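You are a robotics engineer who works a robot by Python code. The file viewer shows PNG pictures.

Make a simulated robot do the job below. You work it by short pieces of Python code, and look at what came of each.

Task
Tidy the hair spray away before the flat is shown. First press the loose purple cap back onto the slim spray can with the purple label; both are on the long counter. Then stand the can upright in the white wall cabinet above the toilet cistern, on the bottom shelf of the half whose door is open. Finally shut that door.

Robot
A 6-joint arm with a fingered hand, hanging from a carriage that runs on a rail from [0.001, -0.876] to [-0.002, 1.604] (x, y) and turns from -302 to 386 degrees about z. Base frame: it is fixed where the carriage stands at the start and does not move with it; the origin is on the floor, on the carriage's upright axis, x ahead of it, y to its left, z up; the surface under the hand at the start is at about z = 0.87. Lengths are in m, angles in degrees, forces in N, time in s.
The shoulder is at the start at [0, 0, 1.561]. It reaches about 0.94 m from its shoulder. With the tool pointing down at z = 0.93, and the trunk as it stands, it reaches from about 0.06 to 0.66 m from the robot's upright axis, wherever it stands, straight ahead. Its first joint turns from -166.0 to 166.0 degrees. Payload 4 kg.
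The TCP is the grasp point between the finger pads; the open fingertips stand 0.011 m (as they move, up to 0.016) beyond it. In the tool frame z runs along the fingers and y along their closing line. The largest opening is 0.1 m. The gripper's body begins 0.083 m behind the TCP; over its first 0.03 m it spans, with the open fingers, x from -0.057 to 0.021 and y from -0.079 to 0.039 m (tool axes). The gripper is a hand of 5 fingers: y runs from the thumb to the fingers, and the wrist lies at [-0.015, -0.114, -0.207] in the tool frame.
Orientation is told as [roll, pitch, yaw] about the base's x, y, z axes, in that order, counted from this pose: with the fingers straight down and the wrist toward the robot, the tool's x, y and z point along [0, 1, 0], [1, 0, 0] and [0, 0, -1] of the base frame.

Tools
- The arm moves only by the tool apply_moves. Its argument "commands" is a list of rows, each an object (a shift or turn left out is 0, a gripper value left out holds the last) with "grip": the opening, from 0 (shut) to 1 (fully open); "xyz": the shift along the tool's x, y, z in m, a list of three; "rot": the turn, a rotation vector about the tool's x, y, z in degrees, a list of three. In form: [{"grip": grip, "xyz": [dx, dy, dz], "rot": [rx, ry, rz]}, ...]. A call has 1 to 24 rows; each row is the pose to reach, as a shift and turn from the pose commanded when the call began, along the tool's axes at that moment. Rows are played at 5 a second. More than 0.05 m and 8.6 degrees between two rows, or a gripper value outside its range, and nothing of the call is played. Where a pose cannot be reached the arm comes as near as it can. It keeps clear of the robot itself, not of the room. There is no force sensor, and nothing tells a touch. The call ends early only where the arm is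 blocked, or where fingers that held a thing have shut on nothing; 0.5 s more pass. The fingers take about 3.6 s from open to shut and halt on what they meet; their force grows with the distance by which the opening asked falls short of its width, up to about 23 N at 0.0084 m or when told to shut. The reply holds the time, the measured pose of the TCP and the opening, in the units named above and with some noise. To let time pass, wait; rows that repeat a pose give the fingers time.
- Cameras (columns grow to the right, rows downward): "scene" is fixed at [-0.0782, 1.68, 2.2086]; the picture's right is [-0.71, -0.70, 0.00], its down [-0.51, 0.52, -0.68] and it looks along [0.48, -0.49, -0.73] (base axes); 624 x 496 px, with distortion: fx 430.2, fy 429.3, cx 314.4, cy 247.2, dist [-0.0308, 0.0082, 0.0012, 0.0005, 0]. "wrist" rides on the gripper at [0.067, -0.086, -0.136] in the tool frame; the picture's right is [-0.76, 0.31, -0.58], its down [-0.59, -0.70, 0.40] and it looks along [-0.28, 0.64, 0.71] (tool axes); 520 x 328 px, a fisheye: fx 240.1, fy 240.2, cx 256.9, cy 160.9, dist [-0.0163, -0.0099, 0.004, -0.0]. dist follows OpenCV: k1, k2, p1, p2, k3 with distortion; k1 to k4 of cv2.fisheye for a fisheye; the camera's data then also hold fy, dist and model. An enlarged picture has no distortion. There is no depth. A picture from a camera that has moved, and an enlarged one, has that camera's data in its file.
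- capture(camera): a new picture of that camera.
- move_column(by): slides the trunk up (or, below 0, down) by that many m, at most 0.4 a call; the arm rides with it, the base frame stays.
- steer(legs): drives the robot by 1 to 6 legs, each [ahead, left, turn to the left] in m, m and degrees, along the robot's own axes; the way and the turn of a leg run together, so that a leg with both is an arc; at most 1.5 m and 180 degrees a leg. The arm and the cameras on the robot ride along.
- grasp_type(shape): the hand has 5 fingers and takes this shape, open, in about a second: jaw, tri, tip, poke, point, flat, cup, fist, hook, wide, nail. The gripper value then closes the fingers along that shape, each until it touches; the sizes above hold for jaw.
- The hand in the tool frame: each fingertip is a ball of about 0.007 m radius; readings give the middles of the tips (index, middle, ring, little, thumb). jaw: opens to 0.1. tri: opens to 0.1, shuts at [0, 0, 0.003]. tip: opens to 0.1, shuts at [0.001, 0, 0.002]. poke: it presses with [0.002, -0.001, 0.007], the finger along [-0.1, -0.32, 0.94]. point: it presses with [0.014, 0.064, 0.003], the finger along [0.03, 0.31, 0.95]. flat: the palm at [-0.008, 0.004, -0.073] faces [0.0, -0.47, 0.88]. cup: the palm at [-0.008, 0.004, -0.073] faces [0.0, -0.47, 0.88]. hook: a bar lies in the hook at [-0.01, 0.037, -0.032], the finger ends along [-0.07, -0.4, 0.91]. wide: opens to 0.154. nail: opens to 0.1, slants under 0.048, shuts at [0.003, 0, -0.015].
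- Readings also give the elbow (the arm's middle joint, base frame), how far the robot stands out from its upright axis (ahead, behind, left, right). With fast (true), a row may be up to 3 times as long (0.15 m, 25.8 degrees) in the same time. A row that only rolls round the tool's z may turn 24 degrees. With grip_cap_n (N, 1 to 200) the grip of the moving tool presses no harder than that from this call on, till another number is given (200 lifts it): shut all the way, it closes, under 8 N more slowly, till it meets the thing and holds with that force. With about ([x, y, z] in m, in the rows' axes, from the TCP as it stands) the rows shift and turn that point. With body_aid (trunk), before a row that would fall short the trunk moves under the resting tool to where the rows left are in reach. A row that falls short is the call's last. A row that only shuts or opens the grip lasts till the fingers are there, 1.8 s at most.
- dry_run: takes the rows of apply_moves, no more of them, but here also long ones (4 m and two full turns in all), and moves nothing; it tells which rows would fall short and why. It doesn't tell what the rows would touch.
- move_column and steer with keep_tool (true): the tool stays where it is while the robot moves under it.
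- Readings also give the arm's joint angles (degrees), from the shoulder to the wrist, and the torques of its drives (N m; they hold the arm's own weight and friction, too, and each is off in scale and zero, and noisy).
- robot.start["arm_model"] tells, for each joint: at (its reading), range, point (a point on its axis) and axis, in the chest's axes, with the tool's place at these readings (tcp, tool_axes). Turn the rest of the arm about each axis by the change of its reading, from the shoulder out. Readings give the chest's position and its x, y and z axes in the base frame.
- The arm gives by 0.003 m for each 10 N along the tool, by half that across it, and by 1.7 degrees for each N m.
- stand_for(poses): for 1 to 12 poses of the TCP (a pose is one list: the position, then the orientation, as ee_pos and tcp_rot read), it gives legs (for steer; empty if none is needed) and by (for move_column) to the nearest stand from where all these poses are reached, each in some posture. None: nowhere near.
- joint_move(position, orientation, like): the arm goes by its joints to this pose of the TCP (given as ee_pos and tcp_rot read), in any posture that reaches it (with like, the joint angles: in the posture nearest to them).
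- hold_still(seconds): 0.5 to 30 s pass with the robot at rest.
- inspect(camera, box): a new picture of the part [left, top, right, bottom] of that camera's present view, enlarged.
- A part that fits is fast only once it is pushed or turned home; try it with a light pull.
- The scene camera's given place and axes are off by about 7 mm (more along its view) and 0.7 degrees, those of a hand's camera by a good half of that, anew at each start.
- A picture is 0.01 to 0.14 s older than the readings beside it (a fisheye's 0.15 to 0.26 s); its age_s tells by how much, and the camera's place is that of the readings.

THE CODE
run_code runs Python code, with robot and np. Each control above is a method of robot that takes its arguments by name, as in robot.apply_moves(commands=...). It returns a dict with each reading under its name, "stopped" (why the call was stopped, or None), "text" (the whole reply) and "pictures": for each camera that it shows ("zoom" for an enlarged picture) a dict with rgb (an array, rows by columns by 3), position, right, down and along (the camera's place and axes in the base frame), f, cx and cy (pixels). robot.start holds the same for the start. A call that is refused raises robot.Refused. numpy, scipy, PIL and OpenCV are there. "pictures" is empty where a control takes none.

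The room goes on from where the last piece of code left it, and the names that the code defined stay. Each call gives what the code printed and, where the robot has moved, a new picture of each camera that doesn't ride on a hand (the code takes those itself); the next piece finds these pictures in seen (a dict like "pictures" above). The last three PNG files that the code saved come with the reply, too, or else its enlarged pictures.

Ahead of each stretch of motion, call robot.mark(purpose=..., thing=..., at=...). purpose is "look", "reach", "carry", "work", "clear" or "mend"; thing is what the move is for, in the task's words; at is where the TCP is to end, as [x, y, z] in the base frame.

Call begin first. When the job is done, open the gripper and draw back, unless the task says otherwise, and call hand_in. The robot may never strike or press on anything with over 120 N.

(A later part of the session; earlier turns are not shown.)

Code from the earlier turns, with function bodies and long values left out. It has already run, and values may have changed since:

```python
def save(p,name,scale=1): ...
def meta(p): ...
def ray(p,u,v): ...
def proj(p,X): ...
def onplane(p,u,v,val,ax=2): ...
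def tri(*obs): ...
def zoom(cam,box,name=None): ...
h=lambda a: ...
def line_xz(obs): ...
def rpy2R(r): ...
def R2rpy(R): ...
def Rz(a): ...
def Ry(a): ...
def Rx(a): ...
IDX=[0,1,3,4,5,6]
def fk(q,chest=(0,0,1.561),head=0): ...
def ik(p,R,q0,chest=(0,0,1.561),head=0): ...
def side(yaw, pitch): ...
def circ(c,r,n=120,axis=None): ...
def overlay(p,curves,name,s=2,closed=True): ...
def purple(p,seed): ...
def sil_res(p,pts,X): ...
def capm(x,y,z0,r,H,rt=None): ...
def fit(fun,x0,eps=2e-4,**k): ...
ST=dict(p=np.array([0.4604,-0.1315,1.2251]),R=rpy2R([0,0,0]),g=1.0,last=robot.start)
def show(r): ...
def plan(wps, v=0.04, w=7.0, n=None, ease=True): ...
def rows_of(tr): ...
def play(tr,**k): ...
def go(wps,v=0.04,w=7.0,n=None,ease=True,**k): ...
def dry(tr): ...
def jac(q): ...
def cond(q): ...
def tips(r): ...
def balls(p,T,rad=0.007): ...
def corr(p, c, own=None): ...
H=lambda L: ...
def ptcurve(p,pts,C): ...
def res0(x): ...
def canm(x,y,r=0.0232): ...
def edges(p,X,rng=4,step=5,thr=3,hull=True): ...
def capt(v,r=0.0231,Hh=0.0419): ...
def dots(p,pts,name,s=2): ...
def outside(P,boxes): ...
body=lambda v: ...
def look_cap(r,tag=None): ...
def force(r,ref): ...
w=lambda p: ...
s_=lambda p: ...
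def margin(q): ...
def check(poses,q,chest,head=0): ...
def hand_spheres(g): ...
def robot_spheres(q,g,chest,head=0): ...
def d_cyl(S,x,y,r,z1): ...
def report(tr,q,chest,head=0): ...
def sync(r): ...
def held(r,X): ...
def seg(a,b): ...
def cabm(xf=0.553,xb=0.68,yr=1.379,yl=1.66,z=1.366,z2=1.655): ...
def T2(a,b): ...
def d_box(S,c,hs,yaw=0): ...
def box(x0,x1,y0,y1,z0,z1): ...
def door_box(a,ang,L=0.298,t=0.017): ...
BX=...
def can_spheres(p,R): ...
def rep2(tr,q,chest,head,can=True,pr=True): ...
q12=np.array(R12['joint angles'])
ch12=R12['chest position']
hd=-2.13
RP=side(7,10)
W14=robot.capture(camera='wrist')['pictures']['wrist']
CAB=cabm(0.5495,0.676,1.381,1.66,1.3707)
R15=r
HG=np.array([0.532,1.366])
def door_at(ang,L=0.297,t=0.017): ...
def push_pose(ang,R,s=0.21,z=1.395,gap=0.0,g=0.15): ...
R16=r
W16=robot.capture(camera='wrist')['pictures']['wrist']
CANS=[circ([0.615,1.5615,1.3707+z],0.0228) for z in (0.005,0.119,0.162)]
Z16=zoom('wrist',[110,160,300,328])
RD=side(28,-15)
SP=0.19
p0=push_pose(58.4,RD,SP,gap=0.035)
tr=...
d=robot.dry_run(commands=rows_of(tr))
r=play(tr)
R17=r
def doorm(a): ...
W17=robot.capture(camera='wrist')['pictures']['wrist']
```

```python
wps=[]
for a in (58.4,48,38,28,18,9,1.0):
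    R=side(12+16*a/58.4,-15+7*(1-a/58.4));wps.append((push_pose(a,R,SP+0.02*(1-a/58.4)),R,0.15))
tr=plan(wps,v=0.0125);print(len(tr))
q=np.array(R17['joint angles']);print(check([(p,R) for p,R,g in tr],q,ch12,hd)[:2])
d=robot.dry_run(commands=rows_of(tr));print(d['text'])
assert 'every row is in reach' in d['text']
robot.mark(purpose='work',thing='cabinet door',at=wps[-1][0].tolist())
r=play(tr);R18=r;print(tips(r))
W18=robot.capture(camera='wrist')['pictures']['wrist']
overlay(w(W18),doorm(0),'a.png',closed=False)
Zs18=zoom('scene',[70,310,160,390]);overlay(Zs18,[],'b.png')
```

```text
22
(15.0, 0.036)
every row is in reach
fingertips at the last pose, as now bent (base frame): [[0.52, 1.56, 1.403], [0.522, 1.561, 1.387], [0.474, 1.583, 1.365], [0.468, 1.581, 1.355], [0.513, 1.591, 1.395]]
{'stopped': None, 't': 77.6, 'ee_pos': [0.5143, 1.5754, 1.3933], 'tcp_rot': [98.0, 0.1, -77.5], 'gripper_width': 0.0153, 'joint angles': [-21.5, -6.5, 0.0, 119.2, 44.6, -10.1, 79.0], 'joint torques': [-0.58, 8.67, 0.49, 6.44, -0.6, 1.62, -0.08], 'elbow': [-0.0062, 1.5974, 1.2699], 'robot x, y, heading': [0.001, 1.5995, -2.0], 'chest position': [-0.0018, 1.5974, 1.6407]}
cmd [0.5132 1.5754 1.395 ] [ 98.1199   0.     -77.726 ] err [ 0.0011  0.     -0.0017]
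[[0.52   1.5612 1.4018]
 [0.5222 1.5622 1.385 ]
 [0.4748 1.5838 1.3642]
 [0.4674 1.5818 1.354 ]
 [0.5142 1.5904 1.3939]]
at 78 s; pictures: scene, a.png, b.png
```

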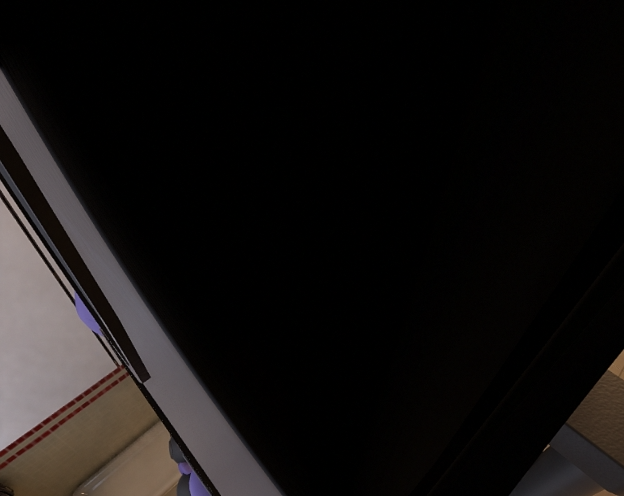

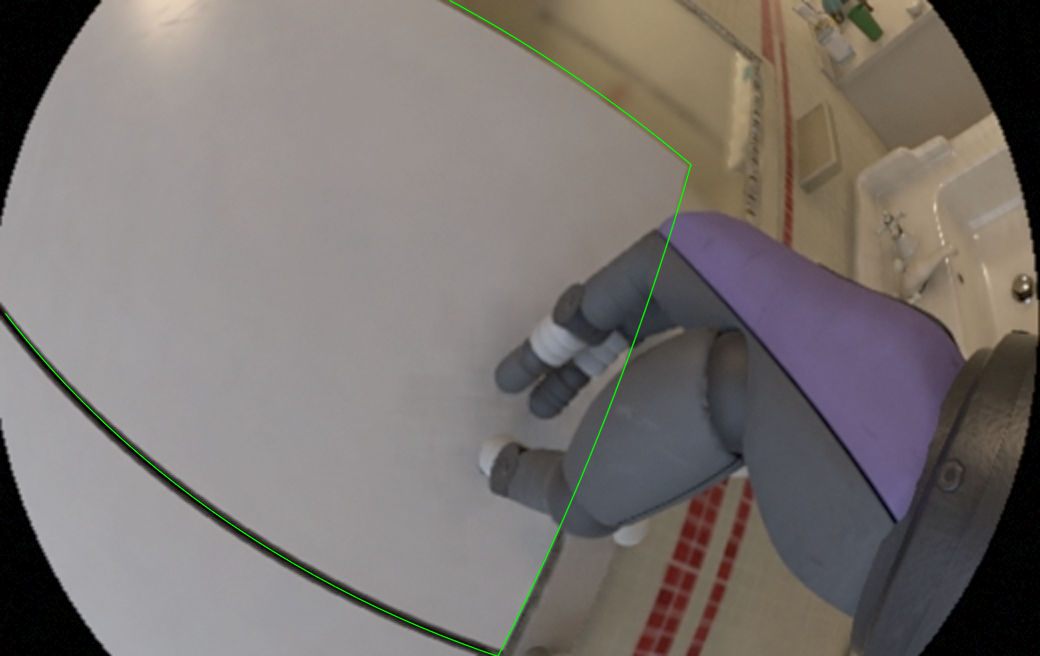

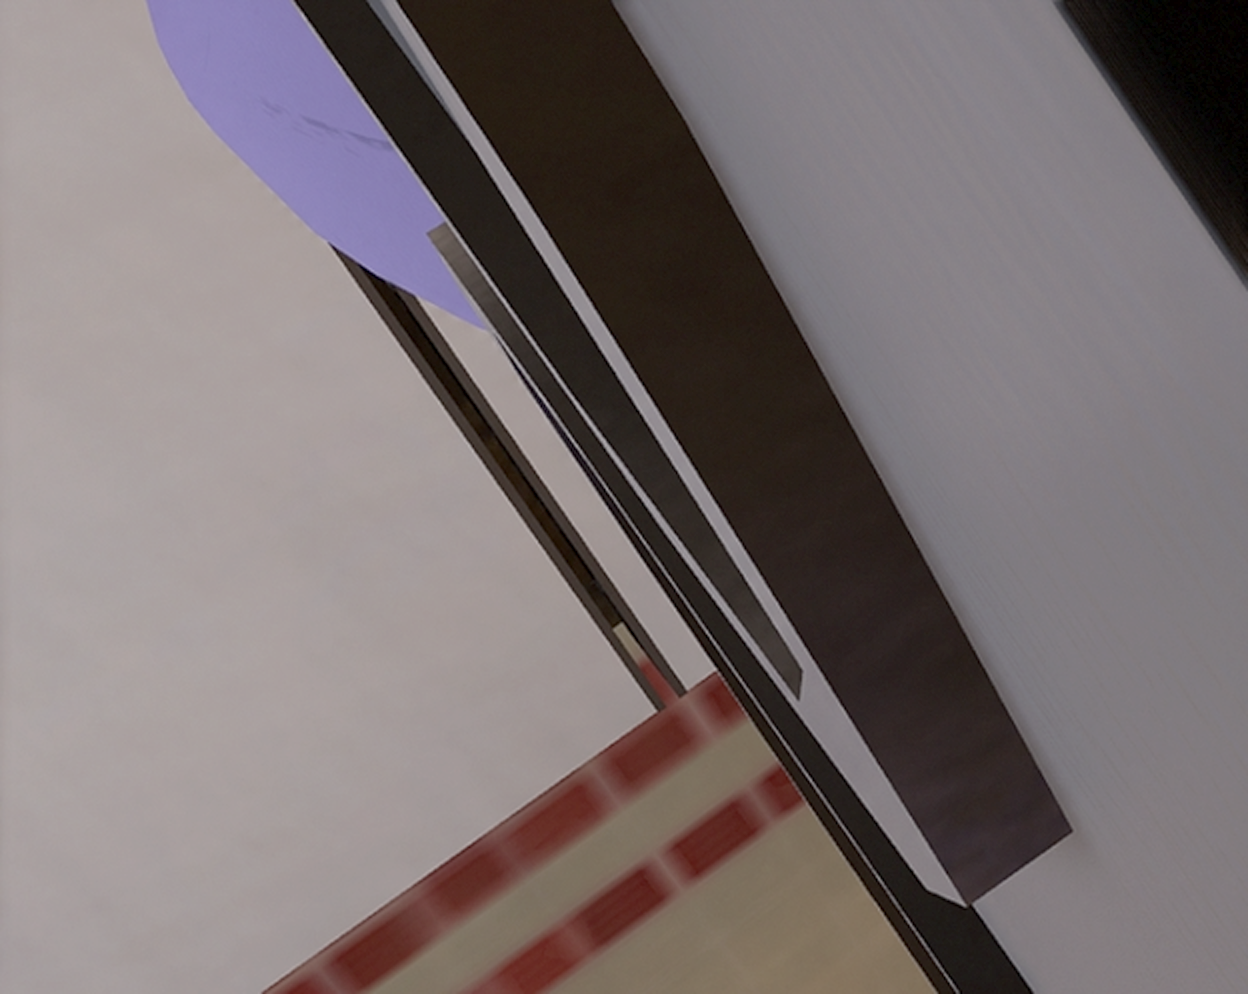

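```python
print([onplane(s_(Zs18),*H(a),1.3528) for a in ((262,993),(661,710),(686,693),(718,671))])
tr=plan([([0.485,1.57,1.375],None,0.3),([0.43,1.55,1.30],side(12,-3),1.0)],v=0.016)
print(len(tr),check([(p,R) for p,R,g in tr],np.array(R18['joint angles']),ch12,hd)[:2])
robot.mark(purpose='clear',thing='cabinet door',at=[0.43,1.55,1.30])
r=play(tr);R19=r
W19=robot.capture(camera='wrist')['pictures']['wrist'];overlay(w(W19),[],'a.png')
Zs19=zoom('scene',[90,340,150,390]);overlay(Zs19,[],'b.png')
u,v=proj(w(W19),[0.45,0.05,0.92])[0];print(u,v)
try:
    Z19=zoom('wrist',[max(0,u-30),max(0,v-25),min(520,u+30),max(v+25,40)]);overlay(Z19,[],'c.png')
except Exception as e: print(e)
```

```text
[array([0.5303, 1.7363, 1.3528]), array([0.5305, 1.6633, 1.3528]), array([0.5303, 1.6586, 1.3528]), array([0.5302, 1.6525, 1.3528])]
11 (26.7, 0.054)
{'stopped': None, 't': 80.2, 'ee_pos': [0.4292, 1.5478, 1.301], 'tcp_rot': [93.0, -0.1, -77.9], 'gripper_width': 0.1002, 'joint angles': [-23.0, -22.4, 0.0, 117.7, 45.7, -1.2, 87.9], 'joint torques': [-0.44, 2.59, 0.71, 6.27, -0.03, 1.83, 0.02], 'elbow': [-0.1013, 1.5605, 1.2824], 'robot x, y, heading': [0.001, 1.5995, -2.0], 'chest position': [-0.0019, 1.5974, 1.6407]}
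cmd [0.43 1.55 1.3 ] [ 93.   0. -78.] err [-0.0008 -0.0022  0.001 ]
413.2796894149443 10.267122176222585
at 80 s; pictures: scene, a.png, b.png, c.png
```

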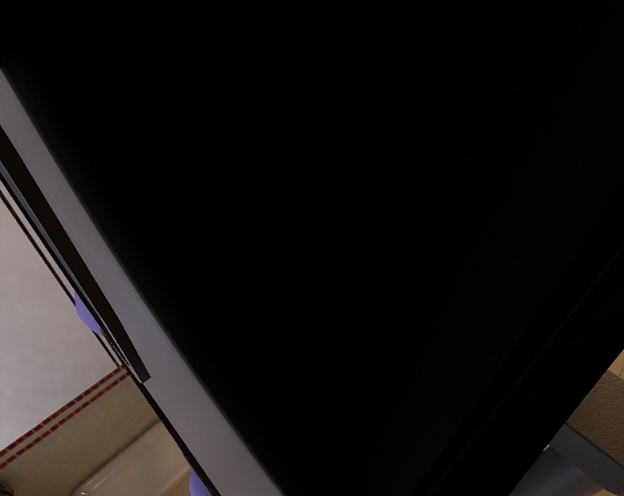

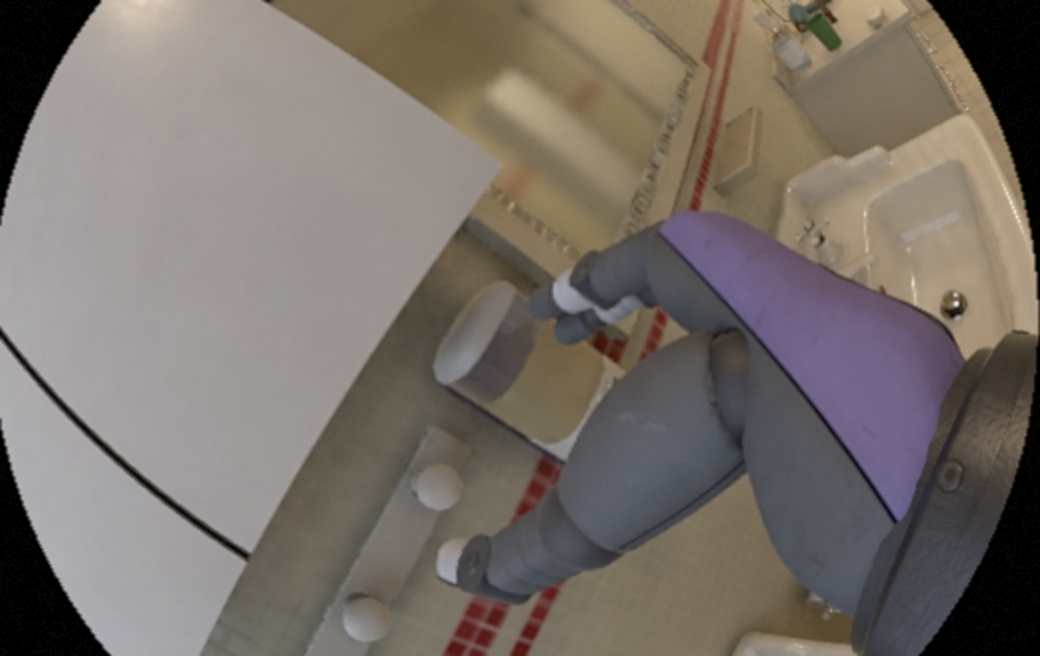

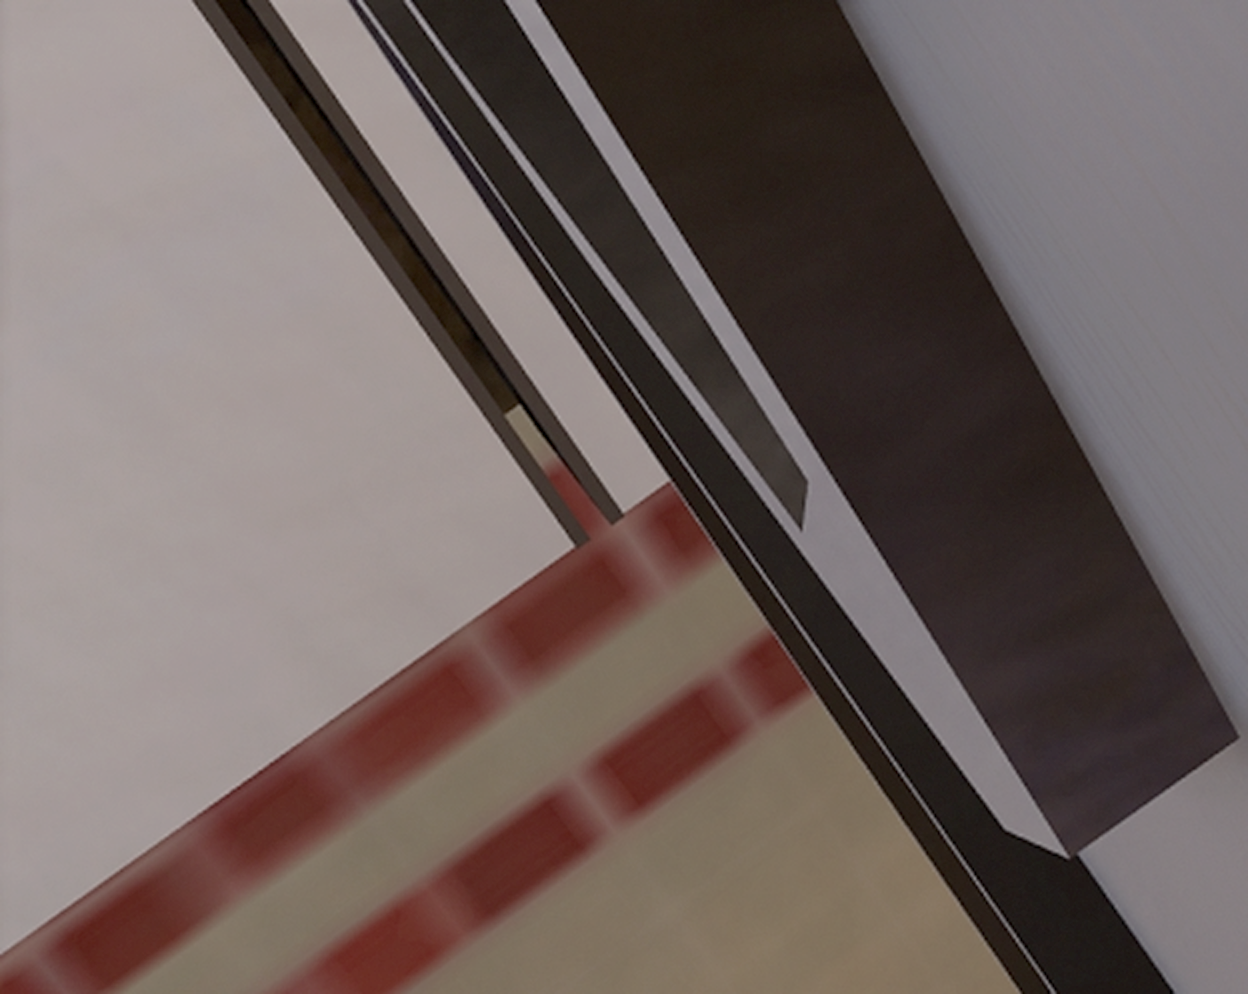

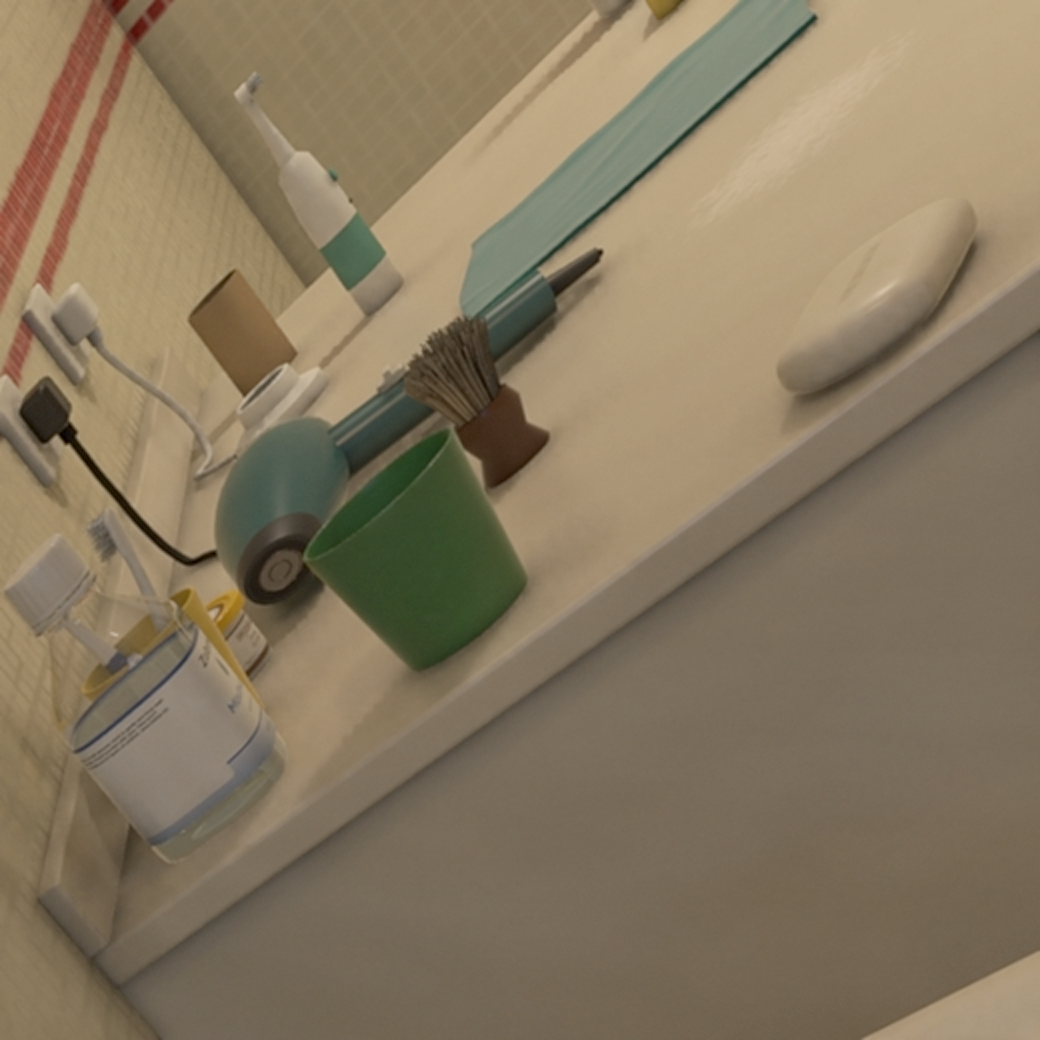

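Request:
hand_in()

```text
Handed in.
```

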